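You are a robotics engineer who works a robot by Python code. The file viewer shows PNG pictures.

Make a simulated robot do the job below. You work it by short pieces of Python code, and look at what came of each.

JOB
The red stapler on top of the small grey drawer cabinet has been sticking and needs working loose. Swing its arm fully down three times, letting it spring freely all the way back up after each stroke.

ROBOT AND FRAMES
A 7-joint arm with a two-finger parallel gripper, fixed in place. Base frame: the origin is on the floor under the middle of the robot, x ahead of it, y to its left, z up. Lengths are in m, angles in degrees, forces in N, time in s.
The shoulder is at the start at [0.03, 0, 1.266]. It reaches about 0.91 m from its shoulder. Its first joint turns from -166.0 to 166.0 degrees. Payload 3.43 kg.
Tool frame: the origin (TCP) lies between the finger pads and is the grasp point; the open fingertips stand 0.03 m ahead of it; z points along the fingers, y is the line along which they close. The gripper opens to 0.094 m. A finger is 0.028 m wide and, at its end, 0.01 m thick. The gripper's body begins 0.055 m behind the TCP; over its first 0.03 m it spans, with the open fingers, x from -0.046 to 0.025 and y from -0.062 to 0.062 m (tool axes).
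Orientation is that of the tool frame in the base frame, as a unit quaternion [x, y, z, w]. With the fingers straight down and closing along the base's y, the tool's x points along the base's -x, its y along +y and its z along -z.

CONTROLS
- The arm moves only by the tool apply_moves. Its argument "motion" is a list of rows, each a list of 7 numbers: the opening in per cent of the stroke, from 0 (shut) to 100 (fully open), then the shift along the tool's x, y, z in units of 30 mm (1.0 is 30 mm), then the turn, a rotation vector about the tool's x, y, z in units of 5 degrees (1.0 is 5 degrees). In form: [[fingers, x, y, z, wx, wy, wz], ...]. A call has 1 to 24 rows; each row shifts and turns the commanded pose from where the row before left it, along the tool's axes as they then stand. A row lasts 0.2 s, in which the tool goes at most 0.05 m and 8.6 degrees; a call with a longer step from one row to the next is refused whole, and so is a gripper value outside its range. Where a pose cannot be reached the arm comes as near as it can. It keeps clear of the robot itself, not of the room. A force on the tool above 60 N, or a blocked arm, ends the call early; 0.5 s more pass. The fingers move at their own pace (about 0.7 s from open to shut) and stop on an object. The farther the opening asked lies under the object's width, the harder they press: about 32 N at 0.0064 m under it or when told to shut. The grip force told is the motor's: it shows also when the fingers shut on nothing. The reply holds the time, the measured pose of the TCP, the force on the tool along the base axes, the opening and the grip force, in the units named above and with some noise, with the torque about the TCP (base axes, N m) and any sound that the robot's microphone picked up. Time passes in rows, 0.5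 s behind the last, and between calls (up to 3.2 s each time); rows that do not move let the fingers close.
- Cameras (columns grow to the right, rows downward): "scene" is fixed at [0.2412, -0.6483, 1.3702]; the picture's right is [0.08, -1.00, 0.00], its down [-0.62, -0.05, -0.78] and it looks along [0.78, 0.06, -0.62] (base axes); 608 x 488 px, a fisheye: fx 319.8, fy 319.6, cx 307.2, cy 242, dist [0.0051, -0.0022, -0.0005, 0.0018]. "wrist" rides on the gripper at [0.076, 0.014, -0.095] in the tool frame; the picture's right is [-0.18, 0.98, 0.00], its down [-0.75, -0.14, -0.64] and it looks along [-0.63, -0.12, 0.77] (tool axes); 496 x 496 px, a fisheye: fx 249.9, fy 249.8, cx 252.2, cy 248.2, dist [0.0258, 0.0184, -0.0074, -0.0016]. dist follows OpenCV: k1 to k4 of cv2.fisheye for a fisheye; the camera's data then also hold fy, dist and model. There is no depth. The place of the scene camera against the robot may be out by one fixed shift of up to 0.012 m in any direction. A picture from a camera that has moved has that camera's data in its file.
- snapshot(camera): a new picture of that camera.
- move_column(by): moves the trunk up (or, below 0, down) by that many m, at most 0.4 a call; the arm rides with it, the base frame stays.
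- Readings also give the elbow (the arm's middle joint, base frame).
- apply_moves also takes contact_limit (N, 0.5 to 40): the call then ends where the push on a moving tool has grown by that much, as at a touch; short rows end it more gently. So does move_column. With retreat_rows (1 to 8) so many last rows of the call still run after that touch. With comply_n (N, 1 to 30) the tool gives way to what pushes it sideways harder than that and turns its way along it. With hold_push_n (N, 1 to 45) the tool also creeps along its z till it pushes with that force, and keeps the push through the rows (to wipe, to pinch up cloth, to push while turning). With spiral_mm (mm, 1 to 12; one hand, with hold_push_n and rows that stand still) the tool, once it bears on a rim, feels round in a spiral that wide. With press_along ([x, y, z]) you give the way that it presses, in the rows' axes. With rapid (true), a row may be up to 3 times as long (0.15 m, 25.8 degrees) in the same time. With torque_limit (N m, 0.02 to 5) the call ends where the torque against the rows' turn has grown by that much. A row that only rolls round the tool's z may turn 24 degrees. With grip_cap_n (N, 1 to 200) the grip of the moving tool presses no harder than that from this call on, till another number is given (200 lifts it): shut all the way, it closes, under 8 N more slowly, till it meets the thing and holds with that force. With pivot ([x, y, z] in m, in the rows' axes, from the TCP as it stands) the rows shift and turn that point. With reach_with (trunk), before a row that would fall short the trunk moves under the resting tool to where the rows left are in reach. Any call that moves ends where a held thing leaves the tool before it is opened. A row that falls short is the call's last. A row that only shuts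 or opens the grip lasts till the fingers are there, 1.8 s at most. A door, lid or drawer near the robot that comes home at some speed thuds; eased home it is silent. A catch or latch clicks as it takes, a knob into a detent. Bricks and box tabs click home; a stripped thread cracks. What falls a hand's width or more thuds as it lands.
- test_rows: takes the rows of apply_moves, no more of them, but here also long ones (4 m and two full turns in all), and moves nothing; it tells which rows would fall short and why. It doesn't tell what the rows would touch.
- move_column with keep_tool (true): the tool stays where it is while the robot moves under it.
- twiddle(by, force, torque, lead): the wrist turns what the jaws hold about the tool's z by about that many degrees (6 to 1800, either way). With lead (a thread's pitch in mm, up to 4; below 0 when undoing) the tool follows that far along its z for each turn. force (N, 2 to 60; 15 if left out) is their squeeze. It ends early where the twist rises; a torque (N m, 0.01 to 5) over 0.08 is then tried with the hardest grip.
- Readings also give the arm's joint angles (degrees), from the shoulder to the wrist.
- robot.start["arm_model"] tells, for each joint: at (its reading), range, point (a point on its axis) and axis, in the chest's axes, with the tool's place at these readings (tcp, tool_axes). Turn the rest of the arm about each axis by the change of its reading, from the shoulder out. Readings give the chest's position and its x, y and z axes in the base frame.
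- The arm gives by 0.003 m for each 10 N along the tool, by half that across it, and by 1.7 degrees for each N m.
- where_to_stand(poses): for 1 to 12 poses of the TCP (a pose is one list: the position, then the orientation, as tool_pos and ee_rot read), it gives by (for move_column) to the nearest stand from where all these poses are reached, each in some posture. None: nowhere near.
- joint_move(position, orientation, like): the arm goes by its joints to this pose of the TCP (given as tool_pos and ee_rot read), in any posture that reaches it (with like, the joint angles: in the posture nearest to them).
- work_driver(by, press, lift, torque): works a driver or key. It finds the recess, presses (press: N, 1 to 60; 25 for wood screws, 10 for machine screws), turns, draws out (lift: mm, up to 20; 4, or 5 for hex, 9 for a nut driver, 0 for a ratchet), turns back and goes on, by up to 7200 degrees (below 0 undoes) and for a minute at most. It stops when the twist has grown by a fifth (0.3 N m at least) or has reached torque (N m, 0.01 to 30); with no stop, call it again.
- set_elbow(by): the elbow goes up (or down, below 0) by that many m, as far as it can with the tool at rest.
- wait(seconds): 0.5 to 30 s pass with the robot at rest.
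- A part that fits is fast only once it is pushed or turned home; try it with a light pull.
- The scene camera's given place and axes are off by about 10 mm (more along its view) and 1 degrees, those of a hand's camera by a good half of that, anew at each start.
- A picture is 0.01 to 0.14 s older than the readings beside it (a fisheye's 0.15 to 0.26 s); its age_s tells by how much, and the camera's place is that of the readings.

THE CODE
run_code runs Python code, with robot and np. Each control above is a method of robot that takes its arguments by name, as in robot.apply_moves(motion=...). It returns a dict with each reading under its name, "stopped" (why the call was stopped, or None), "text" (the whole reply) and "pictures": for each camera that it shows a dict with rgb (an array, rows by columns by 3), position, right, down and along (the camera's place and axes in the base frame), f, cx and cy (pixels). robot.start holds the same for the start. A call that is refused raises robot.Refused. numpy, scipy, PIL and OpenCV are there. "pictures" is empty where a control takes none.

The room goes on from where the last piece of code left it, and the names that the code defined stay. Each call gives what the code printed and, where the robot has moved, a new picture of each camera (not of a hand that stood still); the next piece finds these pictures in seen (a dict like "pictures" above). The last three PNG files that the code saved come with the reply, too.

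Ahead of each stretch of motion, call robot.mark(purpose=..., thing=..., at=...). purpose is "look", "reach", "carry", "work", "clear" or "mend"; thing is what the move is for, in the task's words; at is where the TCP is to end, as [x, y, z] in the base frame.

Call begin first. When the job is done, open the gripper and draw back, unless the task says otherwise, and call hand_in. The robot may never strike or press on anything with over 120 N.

Request:
begin()

```text
The code runs in /workdir/runs/start0.
time: 0.0
tool_pos: [0.3637, -0.1685, 0.9002]
ee_rot: [-0.001, 1.0, 0.0, 0.001]
ft_force: [0.1, 0.2, 0.6]
ft_torque: [0.0, -0.02, 0.01]
width: 0.094
gripper_force: 0.1
joint angles: [27.1, 55.8, 0.3, 121.9, -5.3, 2.4, -21.6]
elbow: [0.3164, -0.1451, 1.438]
trunk travel left (down, up): [-0.275, 0.315]
chest position: [-0.0002, -0.0003, 1.266]
chest axes: [[1.0, 0.0, -0.0002], [0.0, 1.0, 0.0001], [0.0002, -0.0001, 1.0]]
at 0 s; pictures: scene, wrist
```

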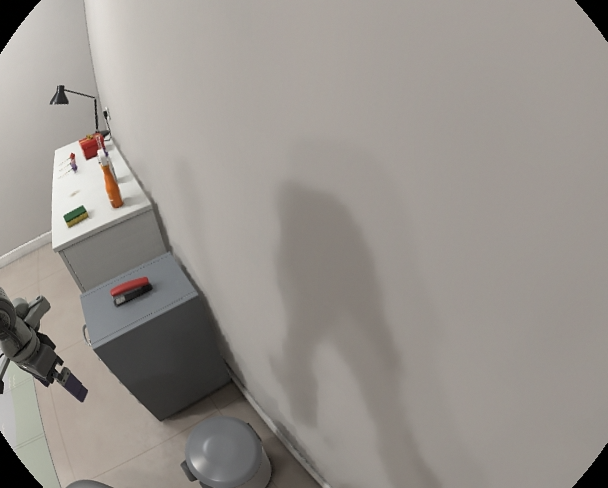

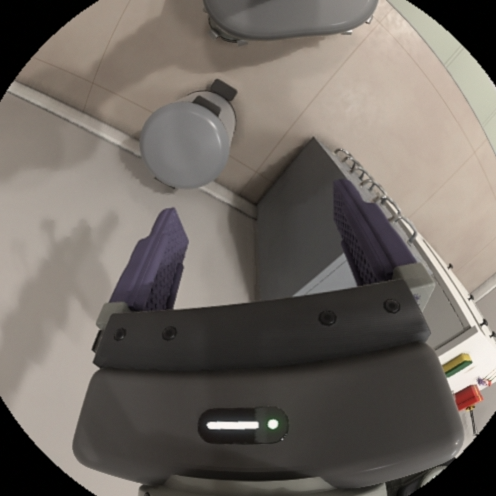

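```python
import numpy as np, cv2
from PIL import Image
s=robot.start
for k,v in s.items():
    if k!='pictures': print(k, v)
for c,p in s['pictures'].items():
    print(c,{k:v for k,v in p.items() if k!='rgb'})
im=s['pictures']['scene']['rgb']
Image.fromarray(im[230:400,60:230]).resize((1020,1020),Image.BICUBIC).save('a.png')
Image.fromarray(im[265:315,100:165]).resize((65*16,50*16),Image.BICUBIC).save('b.png')
Image.fromarray(s['pictures']['wrist']['rgb']).resize((992,992),Image.BICUBIC).save('c.png')
```

```text
stopped None
text time: 0.0
tool_pos: [0.3637, -0.1685, 0.9002]
ee_rot: [-0.001, 1.0, 0.0, 0.001]
ft_force: [0.1, 0.2, 0.6]
ft_torque: [0.0, -0.02, 0.01]
width: 0.094
gripper_force: 0.1
joint angles: [27.1, 55.8, 0.3, 121.9, -5.3, 2.4, -21.6]
elbow: [0.3164, -0.1451, 1.438]
trunk travel left (down, up): [-0.275, 0.315]
chest position: [-0.0002, -0.0003, 1.266]
chest axes: [[1.0, 0.0, -0.0002], [0.0, 1.0, 0.0001], [0.0002, -0.0001, 1.0]]
time 0.0
tool_pos [0.3637, -0.1685, 0.9002]
ee_rot [-0.001, 1.0, 0.0, 0.001]
ft_force [0.1, 0.2, 0.6]
ft_torque [0.0, -0.02, 0.01]
width 0.094
gripper_force 0.1
joint angles [27.1, 55.8, 0.3, 121.9, -5.3, 2.4, -21.6]
elbow [0.3164, -0.1451, 1.438]
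trunk travel left (down, up) [-0.275, 0.315]
chest position [-0.0002, -0.0003, 1.266]
chest axes [[1.0, 0.0, -0.0002], [0.0, 1.0, 0.0001], [0.0002, -0.0001, 1.0]]
arm_model {'at': [27.06, 55.76, 0.27, 121.87, -5.29, 2.39, -21.63], 'range': [[-164.0, 164.0], [-84.0, 118.0], [-147.0, 147.0], [2.0, 147.0], [-164.0, 164.0], [-115.0, 115.0], [-172.0, 172.0]], 'point': [[0.0297, 0.0001, -0.1654], [0.0297, 0.0001, 0.0002], [0.1101, -0.0409, 0.0617], [0.3165, -0.1462, 0.1741], [0.3541, -0.1648, 0.0683], [0.363, -0.1683, -0.16], [0.363, -0.1683, -0.23]], 'axis': [[0.0002, -0.0001, -1.0], [0.4549, 0.8906, 0.0], [0.7361, -0.376, 0.5629], [0.4525, 0.8917, 0.0039], [0.0389, -0.0154, -0.9991], [0.3685, 0.9296, 0.0], [0.0001, 0.0, -1.0]], 'slides': [False, False, False, False, False, False, False], 'tcp': [0.3631, -0.1683, -0.365], 'tool_axes': [[-1.0, 0.0, -0.0001], [0.0, 1.0, 0.0], [0.0001, 0.0, -1.0]]}
scene {'position': array([ 0.2412, -0.6483,  1.3702]), 'right': array([ 0.0824, -0.9966,  0.    ]), 'down': array([-0.62  , -0.0513, -0.7829]), 'along': array([ 0.7802,  0.0645, -0.6222]), 'f': 319.8, 'cx': 307.2, 'cy': 242.0, 'fy': 319.6, 'dist': array([ 0.0051, -0.0022, -0.0005,  0.0018]), 'model': 'fisheye', 'age_s': 0.205}
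wrist {'position': array([ 0.2867, -0.156 ,  0.9953]), 'right': array([1.839e-01, 9.829e-01, 6.000e-04]), 'down': array([ 0.7526, -0.1411,  0.6432]), 'along': array([ 0.6323, -0.1178, -0.7657]), 'f': 249.9, 'cx': 252.2, 'cy': 248.2, 'fy': 249.8, 'dist': array([ 0.0258,  0.0184, -0.0074, -0.0016]), 'model': 'fisheye', 'age_s': 0.193}
at 0 s; pictures: a.png, b.png, c.png
```

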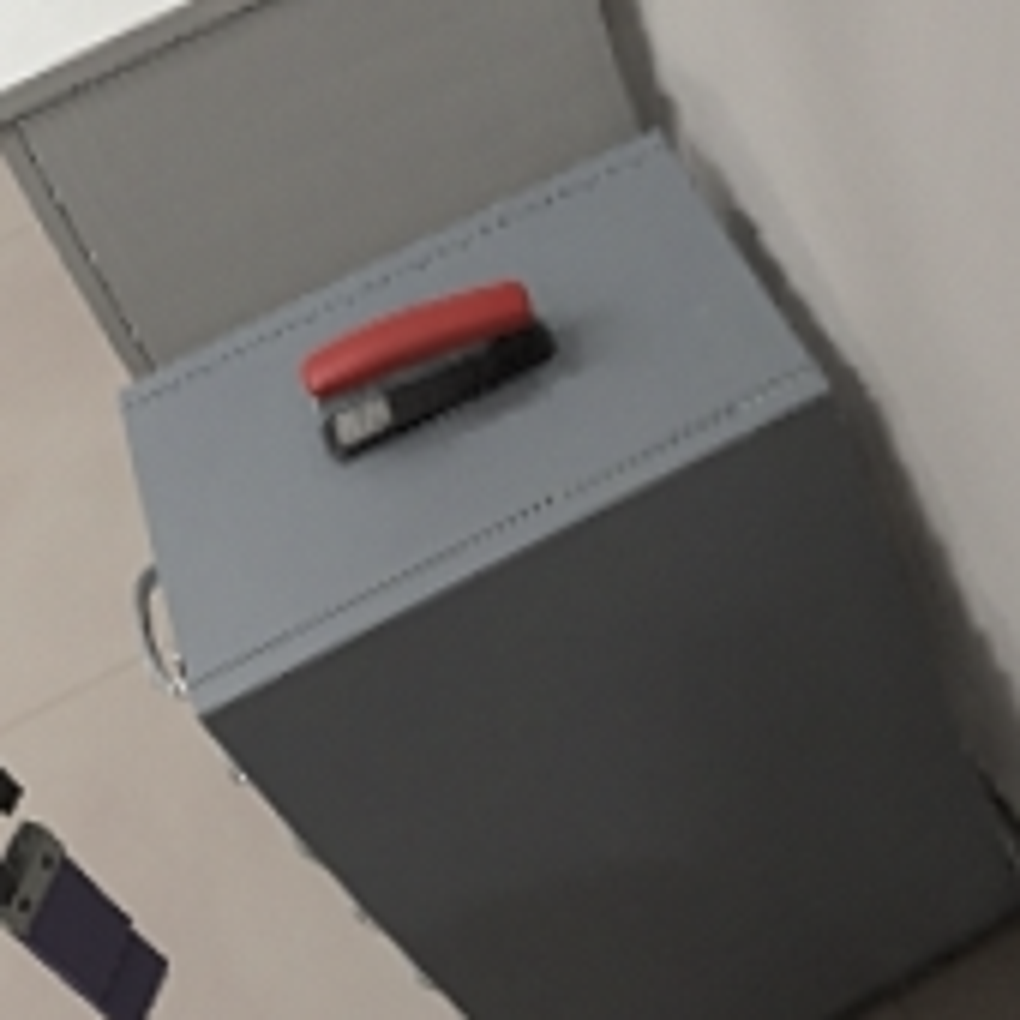

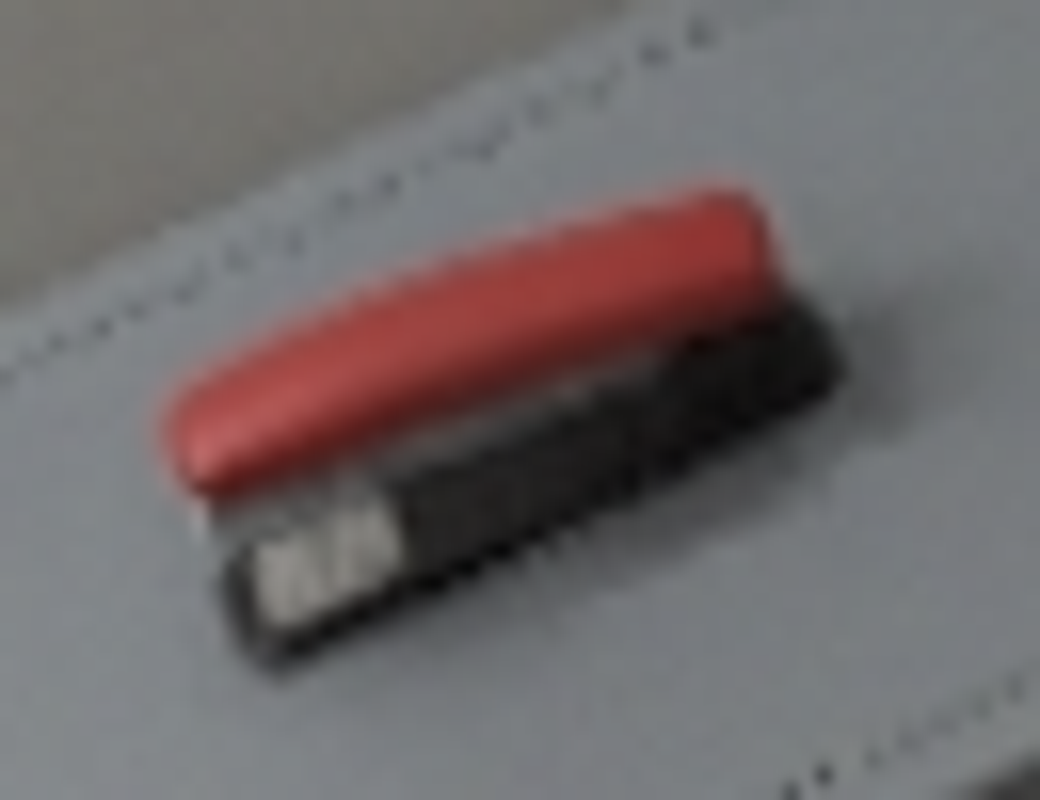

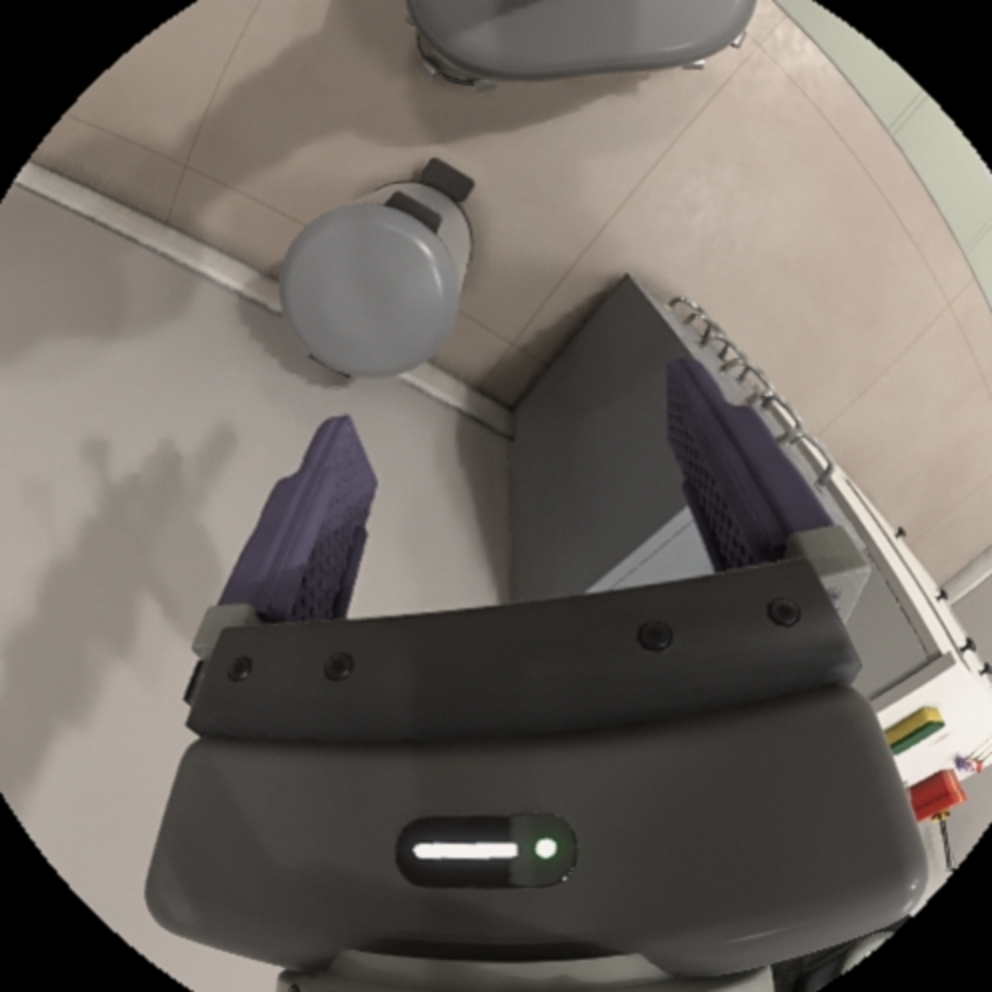

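```python
from scipy.spatial.transform import Rotation as Rot
from scipy.optimize import least_squares
def Kof(p): return np.array([[p['f'],0,p['cx']],[0,p['fy'],p['cy']],[0,0,1.]])
def Rof(p): return np.stack([p['right'],p['down'],p['along']],1)
def ray(p,u,v):
    x=(u-p['cx'])/p['f'];y=(v-p['cy'])/p['fy'];td=np.hypot(x,y);t=td;k=p['dist']
    for _ in range(30):
        t=td/(1+k[0]*t**2+k[1]*t**4+k[2]*t**6+k[3]*t**8)
    d=np.array([np.sin(t)*x/td,np.sin(t)*y/td,np.cos(t)])
    d=Rof(p)@d
    return d/np.linalg.norm(d)
def proj(p,X):
    X=np.atleast_2d(X)
    c=(X-p['position'])@Rof(p);r=np.hypot(c[:,0],c[:,1]);t=np.arctan2(r,c[:,2]);k=p['dist']
    td=t*(1+k[0]*t**2+k[1]*t**4+k[2]*t**6+k[3]*t**8)
    return np.stack([p['cx']+p['f']*td*c[:,0]/r,p['cy']+p['fy']*td*c[:,1]/r],1)
def onz(p,u,v,z):
    d=ray(p,u,v);return p['position']+d*(z-p['position'][2])/d[2]
def tri(obs):
    A=np.zeros((3,3));b=np.zeros(3)
    for p,u,v in obs:
        d=ray(p,u,v);M=np.eye(3)-np.outer(d,d);A+=M;b+=M@p['position']
    X=np.linalg.solve(A,b)
    return X,[np.round(proj(p,X)[0]-[u,v],1) for p,u,v in obs]
np.set_printoptions(precision=4,suppress=True)
S0=s['pictures']['scene'];W0=s['pictures']['wrist']
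print('floor front', onz(S0,161,420,0), onz(W0,313.5,137,0))
print('floor back', onz(S0,231,381,0), onz(W0,256,204,0))
print(tri([(S0,161,420),(W0,313.5,137)]))
for z in [0.6,0.65,0.68,0.7,0.72,0.75]:
    print(z,[onz(S0,*uv,z)[:2] for uv in [(93.2,349),(197.7,294),(80,295),(169.3,251.3)]], onz(W0,344,254,z)[:2],onz(W0,292,296,z)[:2])
Image.fromarray(im[340:440,130:260]).resize((1040,800),Image.BICUBIC).save('a.png')
```

```text
floor front [0.6158 0.0455 0.    ] [0.5802 0.0403 0.    ]
floor back [ 0.8828 -0.2359  0.    ] [ 0.8526 -0.2436  0.    ]
(array([ 0.5986,  0.0428, -0.0019]), [array([-0.4,  3.6]), array([0.9, 4.1])])
0.6 [array([0.6118, 0.0581]), array([ 0.898 , -0.2265]), array([0.8163, 0.2583]), array([ 1.1026, -0.0275])] [ 0.6668 -0.0213] [ 0.7863 -0.1472]
0.65 [array([0.5878, 0.0122]), array([ 0.8554, -0.2538]), array([0.779 , 0.1995]), array([ 1.0467, -0.0678])] [ 0.6187 -0.0383] [ 0.7231 -0.1483]
0.68 [array([ 0.5733, -0.0153]), array([ 0.8298, -0.2703]), array([0.7566, 0.1641]), array([ 1.0132, -0.092 ])] [ 0.5899 -0.0486] [ 0.6852 -0.149 ]
0.7 [array([ 0.5637, -0.0336]), array([ 0.8127, -0.2812]), array([0.7417, 0.1406]), array([ 0.9908, -0.1081])] [ 0.5706 -0.0554] [ 0.6599 -0.1494]
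0.72 [array([ 0.5541, -0.052 ]), array([ 0.7957, -0.2922]), array([0.7267, 0.1171]), array([ 0.9684, -0.1242])] [ 0.5514 -0.0622] [ 0.6346 -0.1499]
0.75 [array([ 0.5396, -0.0795]), array([ 0.7701, -0.3086]), array([0.7043, 0.0817]), array([ 0.9349, -0.1484])] [ 0.5226 -0.0724] [ 0.5967 -0.1505]
at 0 s; pictures: a.png
```

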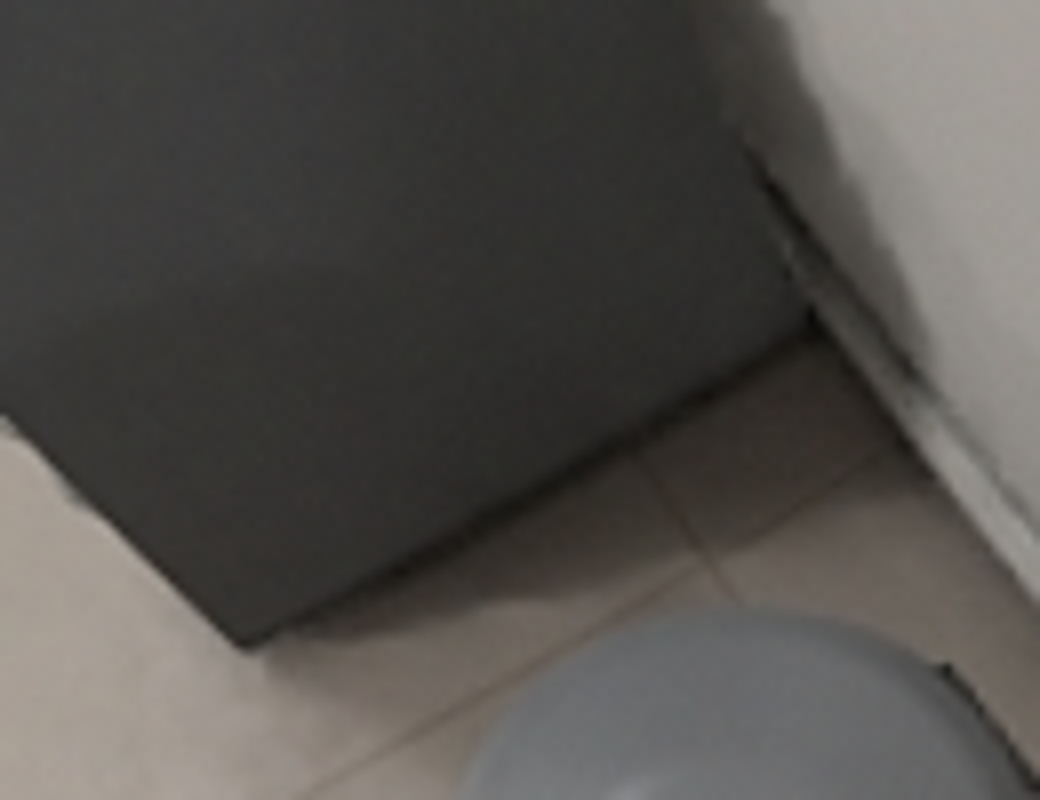

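```python
def bpx(x,y): return (100+x/16-0.5,265+y/16-0.5)
for z in [0.61,0.62,0.63]:
    print(z,'base front near',onz(S0,*bpx(275,675),z),'base rear near',onz(S0,*bpx(845,375),z),'base front far(top)',onz(S0,*bpx(225,560),z+0.012))
    for h in [0.05,0.06,0.07]:
        print('   h',h,'nose',onz(S0,*bpx(190,440),z+h),'tail',onz(S0,*bpx(745,215),z+h-0.015))
print(proj(S0,[[0.3637,-0.1685,0.8702],[0.3637,-0.1685-0.047,0.8702],[0.3637,-0.1685+0.047,0.8702]]))
Image.fromarray(im[280:420,0:120]).resize((960,1120),Image.BICUBIC).save('a.png')
```

```text
0.61 base front near [0.7876 0.0483 0.61  ] base rear near [ 0.8932 -0.0524  0.61  ] base front far(top) [0.807  0.0677 0.622 ]
   h 0.05 nose [0.8082 0.059  0.66  ] tail [ 0.9051 -0.0334  0.645 ]
   h 0.06 nose [0.8002 0.049  0.67  ] tail [ 0.8959 -0.0419  0.655 ]
   h 0.07 nose [0.7922 0.0391 0.68  ] tail [ 0.8868 -0.0504  0.665 ]
0.62 base front near [0.7804 0.0392 0.62  ] base rear near [ 0.8846 -0.0603  0.62  ] base front far(top) [0.7994 0.0582 0.632 ]
   h 0.05 nose [0.8002 0.049  0.67  ] tail [ 0.8959 -0.0419  0.655 ]
   h 0.06 nose [0.7922 0.0391 0.68  ] tail [ 0.8868 -0.0504  0.665 ]
   h 0.07 nose [0.7842 0.0291 0.69  ] tail [ 0.8776 -0.0589  0.675 ]
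0.63 base front near [0.7732 0.03   0.63  ] base rear near [ 0.876  -0.0681  0.63  ] base front far(top) [0.7919 0.0486 0.642 ]
   h 0.05 nose [0.7922 0.0391 0.68  ] tail [ 0.8868 -0.0504  0.665 ]
   h 0.06 nose [0.7842 0.0291 0.69  ] tail [ 0.8776 -0.0589  0.675 ]
   h 0.07 nose [0.7762 0.0191 0.7   ] tail [ 0.8685 -0.0674  0.685 ]
[[ 62.0495 394.2541]
 [ 78.6596 401.0287]
 [ 46.9835 387.6921]]
at 0 s; pictures: a.png
```

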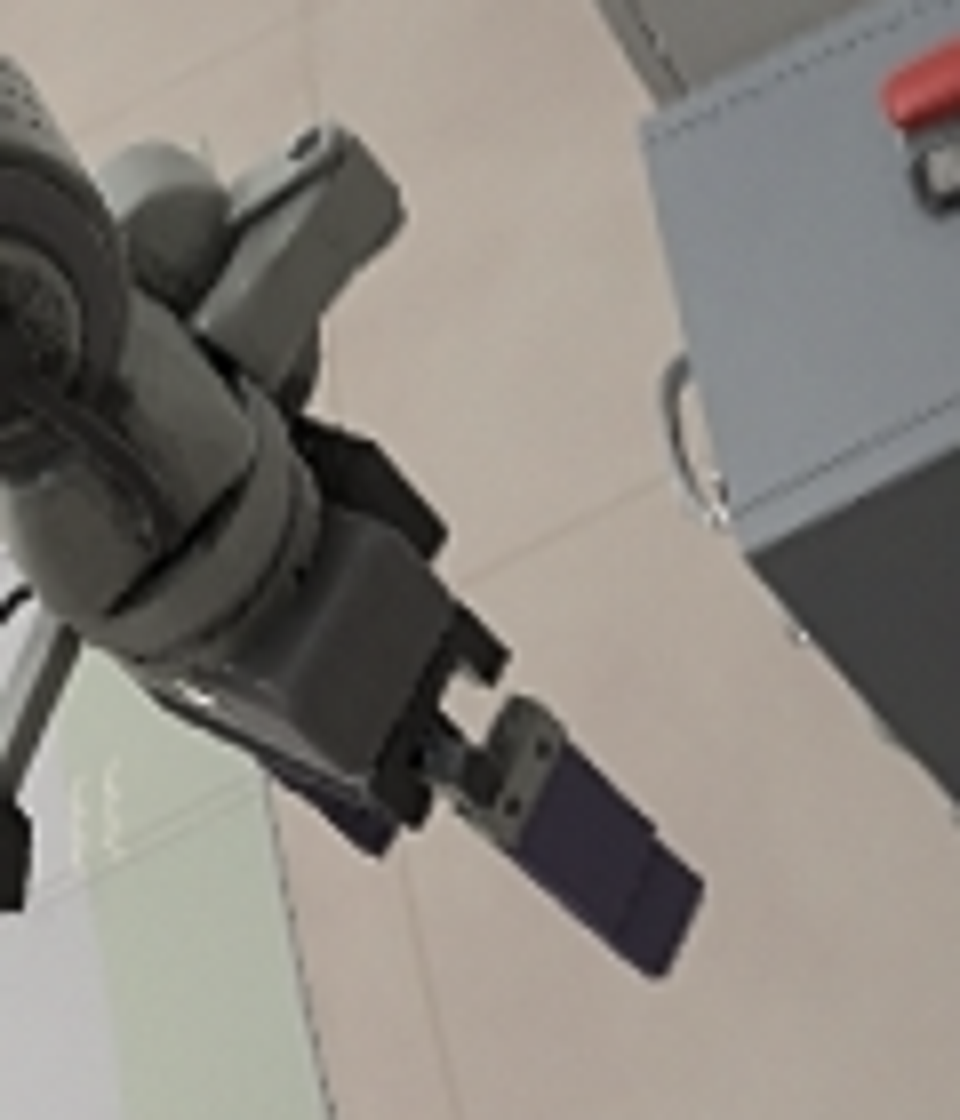

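```python
def ori(az,tilt):
    R0=Rot.from_matrix(np.diag([-1.,1,-1]))
    return Rot.from_euler('z',az,degrees=True)*Rot.from_euler('y',-tilt,degrees=True)*R0
tipoff=np.array([0.012,0,0.03])
for az,t in [(0,15),(0,20),(0,25),(-10,25),(-10,28),(-10,32),(-20,30),(-44,40)]:
    R=ori(az,t)
    poses=[list(np.array([0.80,0.03,z])-R.apply(tipoff))+list(R.as_quat()) for z in (0.63,0.72)]
    r=robot.where_to_stand(poses=poses)
    print(az,t,R.apply([0,0,1]),r['text'])
```

```text
0 15 [ 0.2588  0.     -0.9659] by: None
0 20 [ 0.342   0.     -0.9397] by: None
0 25 [ 0.4226  0.     -0.9063] by: None
-10 25 [ 0.4162 -0.0734 -0.9063] by: None
-10 28 [ 0.4623 -0.0815 -0.8829] by: None
-10 32 [ 0.5219 -0.092  -0.848 ] by: None
-20 30 [ 0.4698 -0.171  -0.866 ] by: None
-44 40 [ 0.4624 -0.4465 -0.766 ] by: None
at 0 s; pictures: scene, wrist
```

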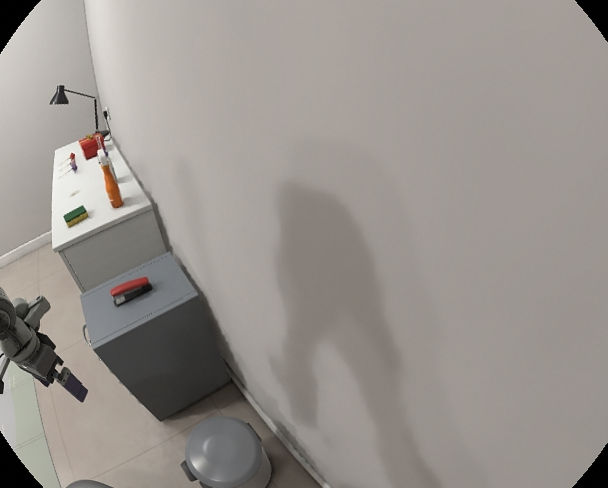

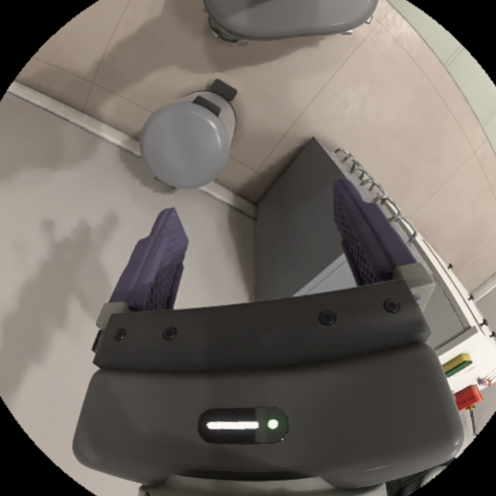

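```python
for x in (0.74,0.77,0.79,0.81):
  out=[]
  for az,t in [(0,25),(0,30),(0,35),(0,40),(0,45),(0,50),(0,60)]:
    R=ori(az,t)
    poses=[list(np.array([x,0.03,z])-R.apply(tipoff))+list(R.as_quat()) for z in (0.64,0.72)]
    r=robot.where_to_stand(poses=poses)
    out.append((t,r['text']))
  print(x,out)
```

```text
0.74 [(25, 'by: -0.2'), (30, 'by: -0.2'), (35, 'by: -0.2'), (40, 'by: -0.2'), (45, 'by: -0.2'), (50, 'by: -0.2'), (60, 'by: -0.2')]
0.77 [(25, 'by: None'), (30, 'by: None'), (35, 'by: -0.2'), (40, 'by: -0.2'), (45, 'by: -0.2'), (50, 'by: -0.2'), (60, 'by: -0.2')]
0.79 [(25, 'by: None'), (30, 'by: None'), (35, 'by: None'), (40, 'by: -0.2'), (45, 'by: -0.2'), (50, 'by: -0.2'), (60, 'by: -0.2')]
0.81 [(25, 'by: None'), (30, 'by: None'), (35, 'by: None'), (40, 'by: None'), (45, 'by: None'), (50, 'by: -0.2'), (60, 'by: -0.2')]
at 0 s; pictures: scene, wrist
```

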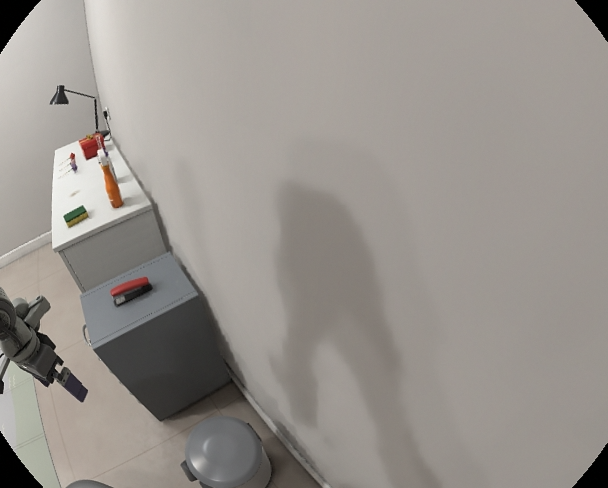

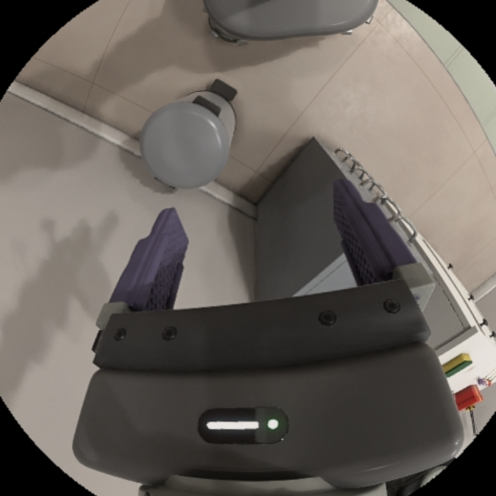

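```python
am=s['arm_model']
def fk(q):
    R=np.eye(3);t=np.zeros(3);pts=[]
    for i in range(7):
        a=np.array(am['axis'][i]);p=np.array(am['point'][i])
        pts.append(R@p+t)
        Ri=Rot.from_rotvec(a/np.linalg.norm(a)*np.radians(q[i]-am['at'][i])).as_matrix()
        t=R@(p-Ri@p)+t;R=R@Ri
    return R@np.array(am['tcp'])+t,R@np.array(am['tool_axes']).T,pts
for e in (2,10,20,30,40,50,60):
    q=list(am['at']);q[3]=e
    pts=fk(q)[2];print(e,np.linalg.norm(pts[5]-pts[1]))
for t in (25,30,35,40):
    R=ori(0,t)
    print(t,[round(float(np.linalg.norm(np.array([x,0.03,0.64])-R.apply(tipoff)-R.apply([0,0,0.205])-[0.03,0,1.006])),3) for x in (0.77,0.79,0.81)])
```

```text
2 0.701154734845669
10 0.7038301435016775
20 0.7023600260998919
30 0.6955530016018763
40 0.6834611282092822
50 0.6661769065218323
60 0.6438326192560127
25 [0.669, 0.688, 0.708]
30 [0.653, 0.672, 0.691]
35 [0.638, 0.657, 0.677]
40 [0.625, 0.644, 0.663]
at 0 s; pictures: none, as the robot has not moved
```

```python
def pose(r): return np.array(r['tool_pos']),Rot.from_quat(r['ee_rot'])
def rows_between(poses,grips):
    rows=[]
    for (p0,R0),(p1,R1),g in zip(poses[:-1],poses[1:],grips):
        d=R0.inv().apply(p1-p0)/0.03
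        w=np.degrees((R0.inv()*R1).as_rotvec())/5
        rows.append([float(g)]+[float(x) for x in d]+[float(x) for x in w])
    return rows
def ease(n):
    v=np.minimum(1,np.minimum(np.arange(n)+0.7,n-np.arange(n)-0.3)/2.2)
    return np.r_[0,np.cumsum(v)/v.sum()]
def line(p0,R0,p1,R1,n,g):
    rv=(R0.inv()*R1).as_rotvec()
    ps=[(p0+(p1-p0)*u,R0*Rot.from_rotvec(rv*u)) for u in ease(n)]
    return rows_between(ps,[g]*n)
robot.mark(purpose='reach',thing='red stapler',at=[0.3637,-0.1685,0.9002])
r=robot.move_column(by=-0.26,keep_tool=True)
print(r['text'])
p,R=pose(r)
for az,t in [(0,28),(0,32),(-8,35)]:
    R1=ori(az,t)
    P1=np.array([0.71,0.02,0.80]);P2=np.array([0.795,0.03,0.72])-R1.apply(tipoff);P3=P2-[0,0,0.085]
    rows=line(p,R,P1,R1,12,0)+line(P1,R1,P2,R1,5,0)+line(P2,R1,P3,R1,4,0)
    print(az,t,robot.test_rows(motion=rows)['text'])
```

```text
time: 4.4
tool_pos: [0.3632, -0.1682, 0.9013]
ee_rot: [-0.001, 1.0, 0.0, 0.001]
ft_force: [-0.3, -0.3, 0.3]
ft_torque: [0.01, 0.01, -0.03]
width: 0.094
gripper_force: 0.0
joint angles: [31.6, 15.9, 5.4, 125.8, -2.4, 38.4, -24.5]
elbow: [0.1456, -0.0696, 1.3451]
trunk travel left (down, up): [-0.015, 0.575]
chest position: [-0.0012, -0.0004, 1.0059]
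chest axes: [[1.0, 0.0, -0.0001], [0.0, 1.0, 0.0001], [0.0001, -0.0001, 1.0]]
0 28 every row is in reach
0 32 every row is in reach
-8 35 every row is in reach
at 4 s; pictures: scene, wrist
```

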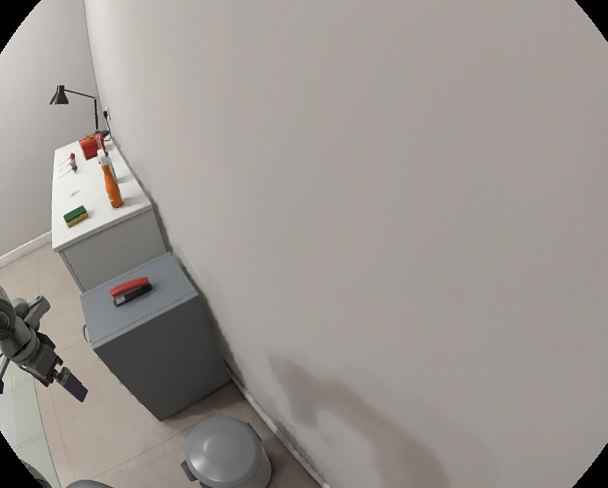

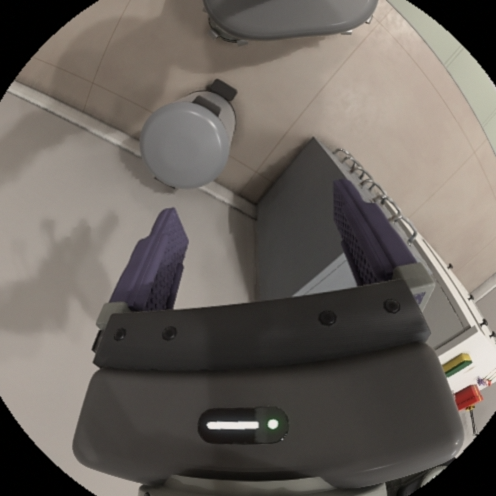

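```python
R1=ori(0,30)
P1=np.array([0.70,-0.012,0.79])
robot.mark(purpose='reach',thing='red stapler',at=P1.tolist())
r=robot.apply_moves(motion=line(p,R,P1,R1,11,0))
print(r['text'])
r1=r
W1=robot.snapshot(camera='wrist')['pictures']['wrist']
S1=robot.snapshot(camera='scene')['pictures']['scene']
Image.fromarray(W1['rgb']).resize((992,992),Image.BICUBIC).save('a.png')
```

```text
time: 7.1
tool_pos: [0.7004, -0.0125, 0.791]
ee_rot: [0.001, 0.967, -0.002, 0.255]
ft_force: [-0.1, -0.7, -0.4]
ft_torque: [0.01, 0.04, 0.01]
width: 0.0003
gripper_force: 25.2
joint angles: [1.7, 53.5, 0.8, 84.1, -0.8, 12.9, -0.5]
elbow: [0.3466, -0.0083, 1.1931]
joints allow a turn about the tool's z of: [230.0, -220.0]
trunk travel left (down, up): [-0.015, 0.575]
chest position: [-0.001, -0.0003, 1.006]
chest axes: [[1.0, 0.0, -0.0003], [0.0, 1.0, 0.0], [0.0003, 0.0, 1.0]]
at 7 s; pictures: scene, wrist, a.png
```

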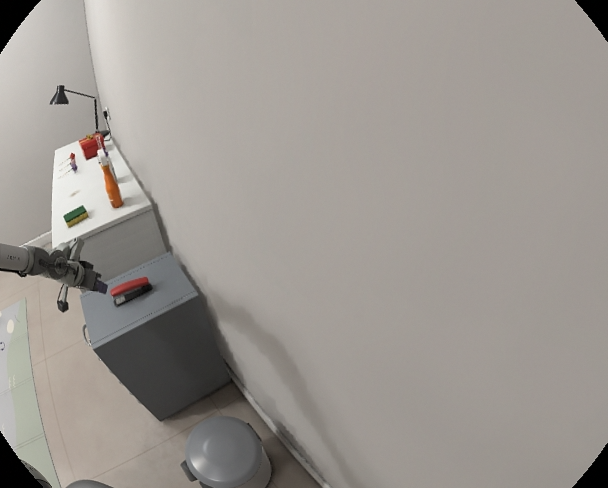

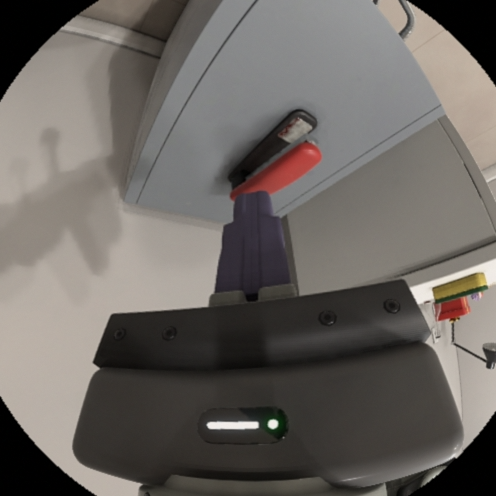

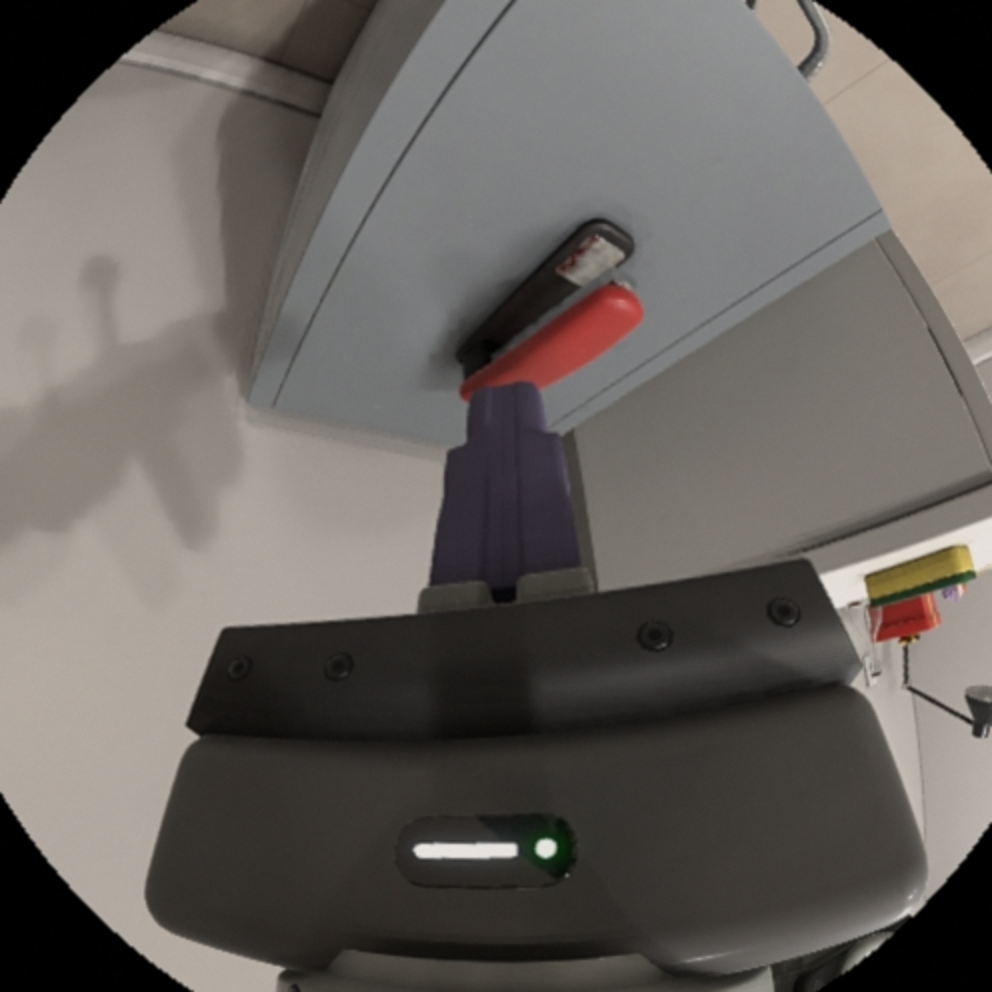

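```python
def avg(cam,n=6):
    ps=[robot.snapshot(camera=cam)['pictures'][cam] for _ in range(n)]
    p=dict(ps[-1]);p['rgb']=np.mean([q['rgb'] for q in ps],0).round().astype(np.uint8)
    p['position']=np.mean([q['position'] for q in ps],0)
    return p
def crop(p,x0,y0,w,h,k,name,pts=None,gamma=1.0):
    a=p['rgb'][y0:y0+h,x0:x0+w]
    a=(255*(a/255.)**gamma).astype(np.uint8)
    a=np.array(Image.fromarray(a).resize((w*k,h*k),Image.BICUBIC))
    if pts is not None:
        for u,v in pts: cv2.circle(a,(int((u-x0+.5)*k),int((v-y0+.5)*k)),3,(0,255,0),-1)
    for u in range((x0+9)//10*10,x0+w,10):
        X=int((u-x0+.5)*k);cv2.line(a,(X,0),(X,8),(255,255,0),1);cv2.putText(a,str(u),(X-12,20),0,0.4,(255,255,0),1)
    for v in range((y0+9)//10*10,y0+h,10):
        Y=int((v-y0+.5)*k);cv2.line(a,(0,Y),(8,Y),(255,255,0),1);cv2.putText(a,str(v),(10,Y+4),0,0.4,(255,255,0),1)
    Image.fromarray(a).save(name)
W1=avg('wrist');S1=avg('scene')
print({k:v for k,v in W1.items() if k!='rgb'})
tp=np.array(r1['tool_pos']);TR=Rot.from_quat(r1['ee_rot'])
tips=[tp+TR.apply([x,y,0.03]) for x in (0.014,0.01) for y in (-0.01,0,0.01)]
crop(W1,220,100,110,120,9,'a.png',proj(W1,tips),0.7)
crop(S1,80,262,80,55,13,'b.png',proj(S1,tips),0.7)
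```

```text
{'position': array([0.5862, 0.0015, 0.8375]), 'right': array([0.1644, 0.9826, 0.087 ]), 'down': array([ 0.3397, -0.1392,  0.9302]), 'along': array([ 0.9261, -0.1234, -0.3567]), 'f': 249.9, 'cx': 252.2, 'cy': 248.2, 'fy': 249.8, 'dist': array([ 0.0258,  0.0184, -0.0074, -0.0016]), 'model': 'fisheye', 'age_s': 0.213}
at 7 s; pictures: a.png, b.png
```

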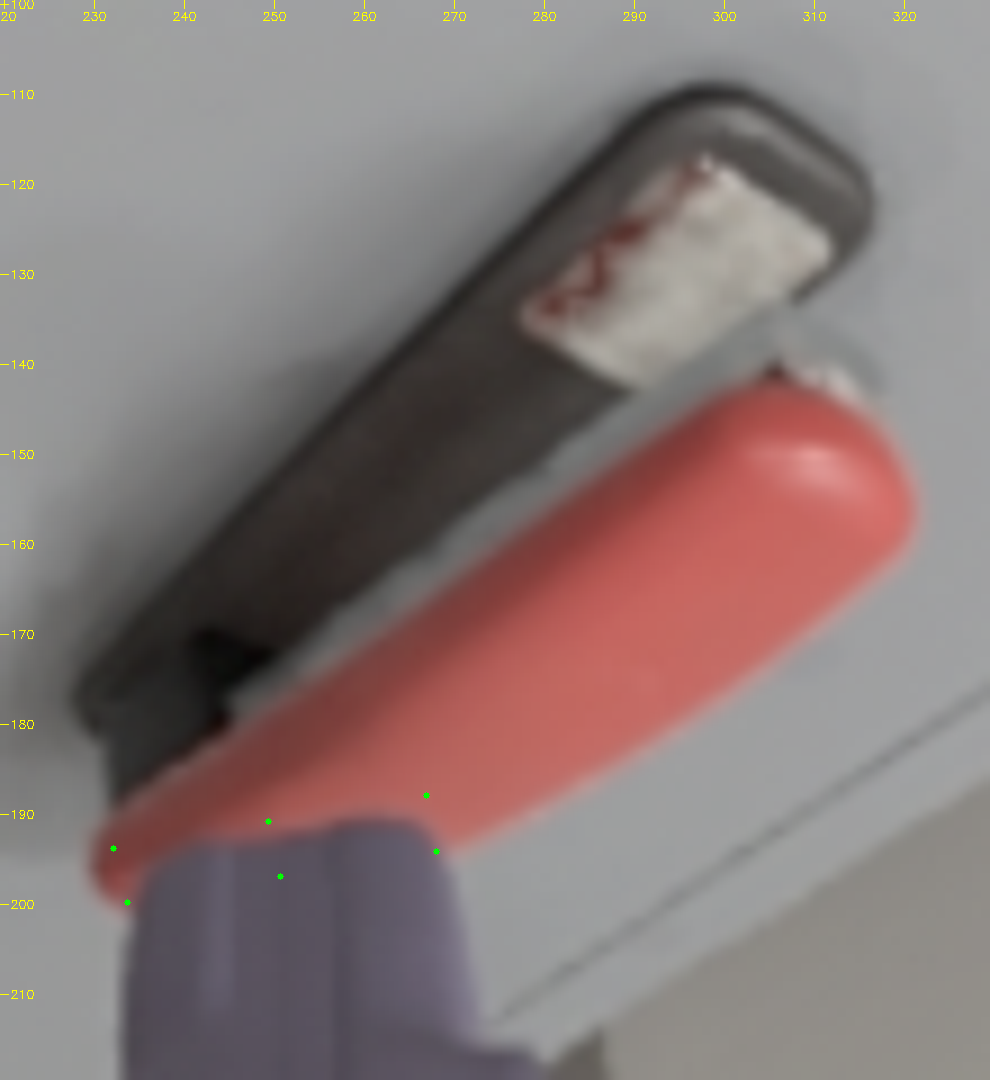

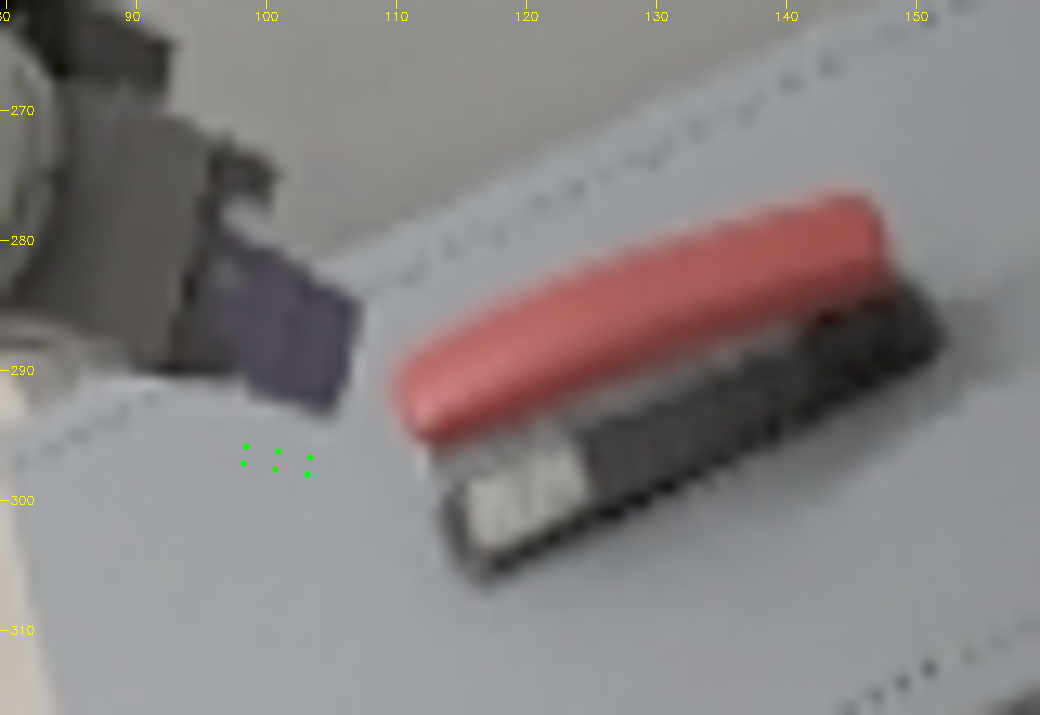

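```python
def sc(u,v): return (S1,u-2.1,v+4.7)
def wr(u,v,W=None): return (W or W1,u-1,v-0.7)
feat={'anvil near front':((116.5,303.8),(298,116.5)),'anvil near rear':((124.7,300),(277,135.5)),'anvil far front':((115,298.5),(312.5,127)),
'base rear near':((152,288),(227.5,176.5)),'nose':((112,292),(313,151)),'cab back near':((197.7,294),(122.5,201)),'cab front far':((80,295),(445,115))}
for k,(a,b) in feat.items():
    print(k,*tri([sc(*a),wr(*b)]))
```

```text
anvil near front [0.7665 0.0379 0.6271] [array([ 0. , -0.1]), array([-0.1, -0.2])]
anvil near rear [0.7876 0.0129 0.6289] [array([-0. , -0.3]), array([-0.3, -0.8])]
anvil far front [0.7845 0.0539 0.6289] [array([0. , 0.3]), array([0.3, 0.8])]
base rear near [ 0.8611 -0.0614  0.6195] [array([0.1, 0.3]), array([0.3, 0.6])]
nose [0.7813 0.0456 0.667 ] [array([0. , 0.2]), array([0.2, 0.4])]
cab back near [ 0.86   -0.2371  0.6199] [array([0. , 0.1]), array([0.1, 0.1])]
cab front far [0.781  0.234  0.6181] [array([-0.2, -0.3]), array([-0.7, -0.8])]
at 7 s; pictures: none, as the robot has not moved
```

```python
a=onz(*wr(290,113),0.618);b=onz(*wr(231,171),0.618);print(a,b,np.degrees(np.arctan2(*(b-a)[1::-1])))
tipoff=np.array([0.012,0,0.03])
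H=np.array([0.791,0.030,0.708])
P2=H-R1.apply(tipoff)
p,R=pose(r1)
robot.mark(purpose='reach',thing='red stapler',at=P2.tolist())
r2=robot.apply_moves(motion=line(p,R,P2,R1,6,0))
print(r2['text'])
W2=avg('wrist');S2=avg('scene')
tp,TR=pose(r2)
tips=[tp+TR.apply([x,y,0.03]) for x in (0.014,0.01) for y in (-0.01,0,0.01)]
crop(W2,170,80,140,140,7,'a.png',proj(W2,tips),0.7)
crop(S2,80,262,80,55,13,'b.png',proj(S2,tips)+[2.1,-4.7],0.7)
```

```text
[0.768  0.0309 0.618 ] [ 0.851  -0.0542  0.618 ] -45.72662490628094
time: 8.8
tool_pos: [0.7867, 0.0334, 0.737]
ee_rot: [-0.002, 0.966, 0.0, 0.26]
ft_force: [0.1, -0.3, 0.0]
ft_torque: [0.01, 0.0, 0.04]
width: 0.0003
gripper_force: 24.4
joint angles: [-3.6, 72.8, -1.7, 52.5, -0.1, 24.7, 3.4]
elbow: [0.3881, 0.0237, 1.0782]
joints allow a turn about the tool's z of: [200.0, -210.0]
trunk travel left (down, up): [-0.015, 0.575]
chest position: [-0.0009, -0.0003, 1.006]
chest axes: [[1.0, 0.0, -0.0004], [0.0, 1.0, 0.0], [0.0004, 0.0, 1.0]]
at 9 s; pictures: scene, wrist, a.png, b.png
```

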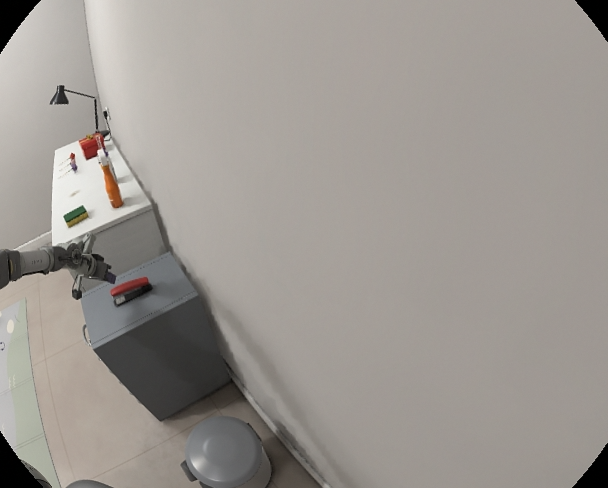

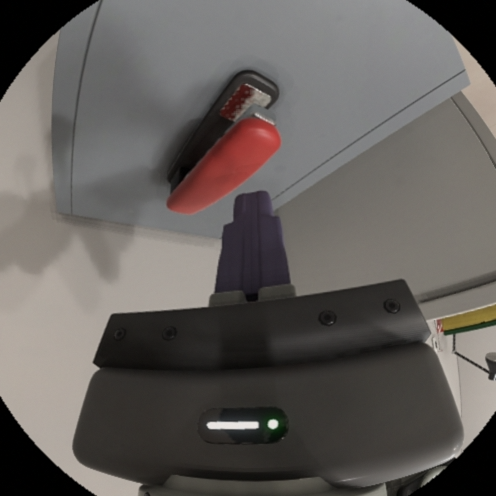

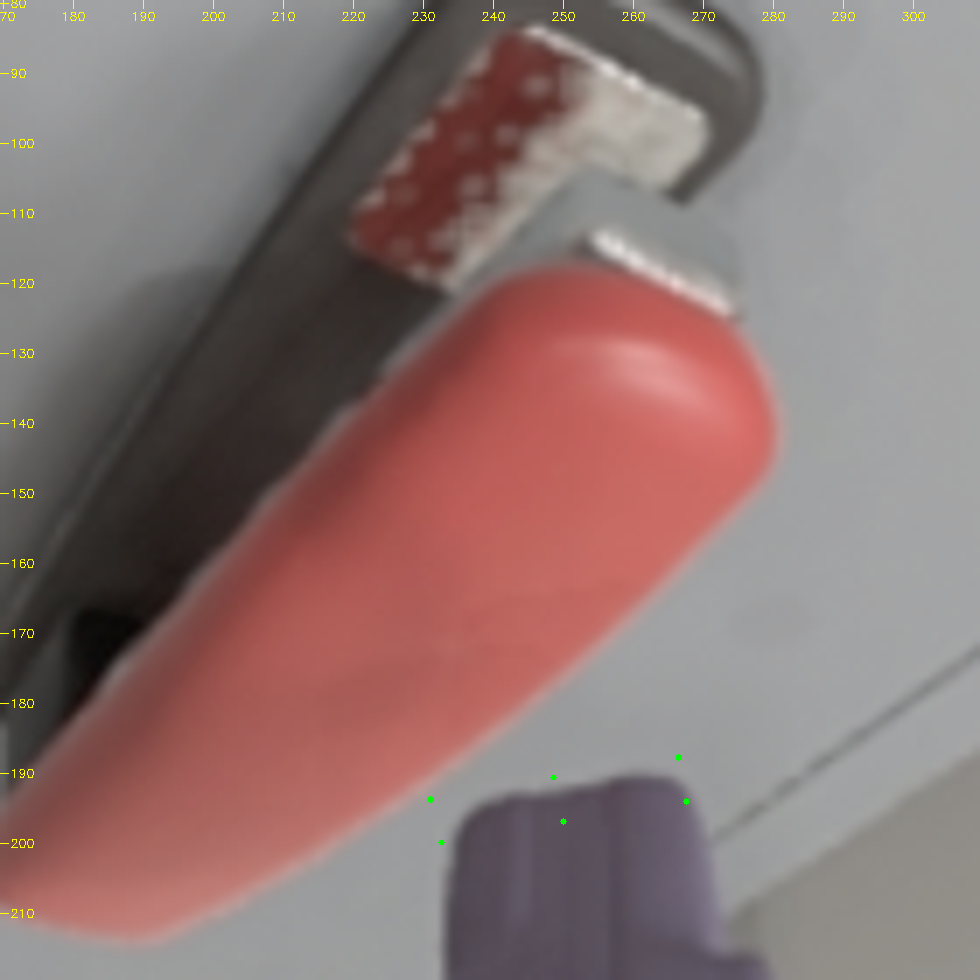

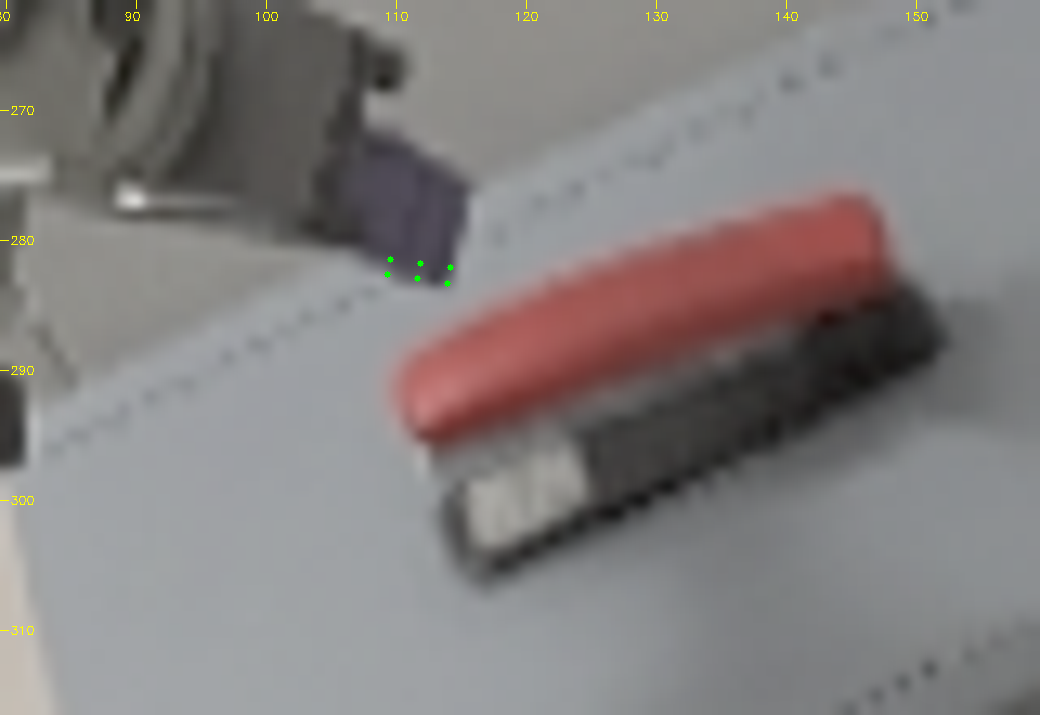

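```python
q=robot.snapshot(camera='wrist');print(q['text'])
def w1(u,v): return (W1,u-1.5,v-0.8)
def w2(u,v): return (W2,u-1.5,v-0.8)
feat={'anvil near front':((116.5,303.8),(298,116.5),(243.5,81.5)),'anvil near rear':((124.7,300),(277,135.5),(218,113)),'anvil far front':((115,298.5),(312.5,127),(272,97))}
for k,(a,b,c) in feat.items():
    print(k,*tri([w1(*b),w2(*c)]),*tri([sc(*a),w1(*b),w2(*c)]))
print('driver near',*tri([w1(306.5,140.5),w2(254.5,113)]))
print('driver far',*tri([w1(315.5,144.5),w2(273.5,124)]))
print('cab corner',*tri([w1(122.5,201),w2(55,213)]),*tri([w1(445,115),w2(470,83)]))
# fit a rounded-body model to the red silhouettes
def redmask(p,box):
    a=p['rgb'].astype(float);m=(a[...,0]-0.5*(a[...,1]+a[...,2]))/(a.sum(2)/3+10)
    out=np.zeros(m.shape);x0,y0,x1,y1=box;out[y0:y1,x0:x1]=m[y0:y1,x0:x1];return out
crop(W2,150,55,150,170,6,'a.png',None,0.6)
```

```text
taken
anvil near front [0.7743 0.0388 0.6183] [array([-0.1,  0.1]), array([ 0.1, -0.2])] [0.768  0.0385 0.6261] [array([ 0.2, -0.2]), array([0.9, 0.3]), array([-1.2, -1.7])]
anvil near rear [0.7995 0.0134 0.6173] [array([ 0.1, -0.3]), array([-0.2,  0.5])] [0.7901 0.0143 0.6269] [array([ 0.2, -0.5]), array([ 1.4, -0.6]), array([-2.2, -1.3])]
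anvil far front [0.7961 0.0569 0.6143] [array([ 0.3, -0.4]), array([-0.5,  0.6])] [0.786  0.0553 0.6271] [array([0.1, 0.3]), array([1.6, 0.7]), array([-1.7,  0. ])]
driver near [0.7811 0.0421 0.6496] [array([ 0.3, -0.6]), array([-0.5,  1. ])]
driver far [0.802  0.0545 0.6389] [array([-0.1,  0.3]), array([ 0.2, -0.4])]
cab corner [ 0.8695 -0.2461  0.6133] [array([0.1, 0.8]), array([-0.2, -1. ])] [0.7775 0.2293 0.6232] [array([-0.1, -0.1]), array([0.2, 0.2])]
at 9 s; pictures: a.png
```

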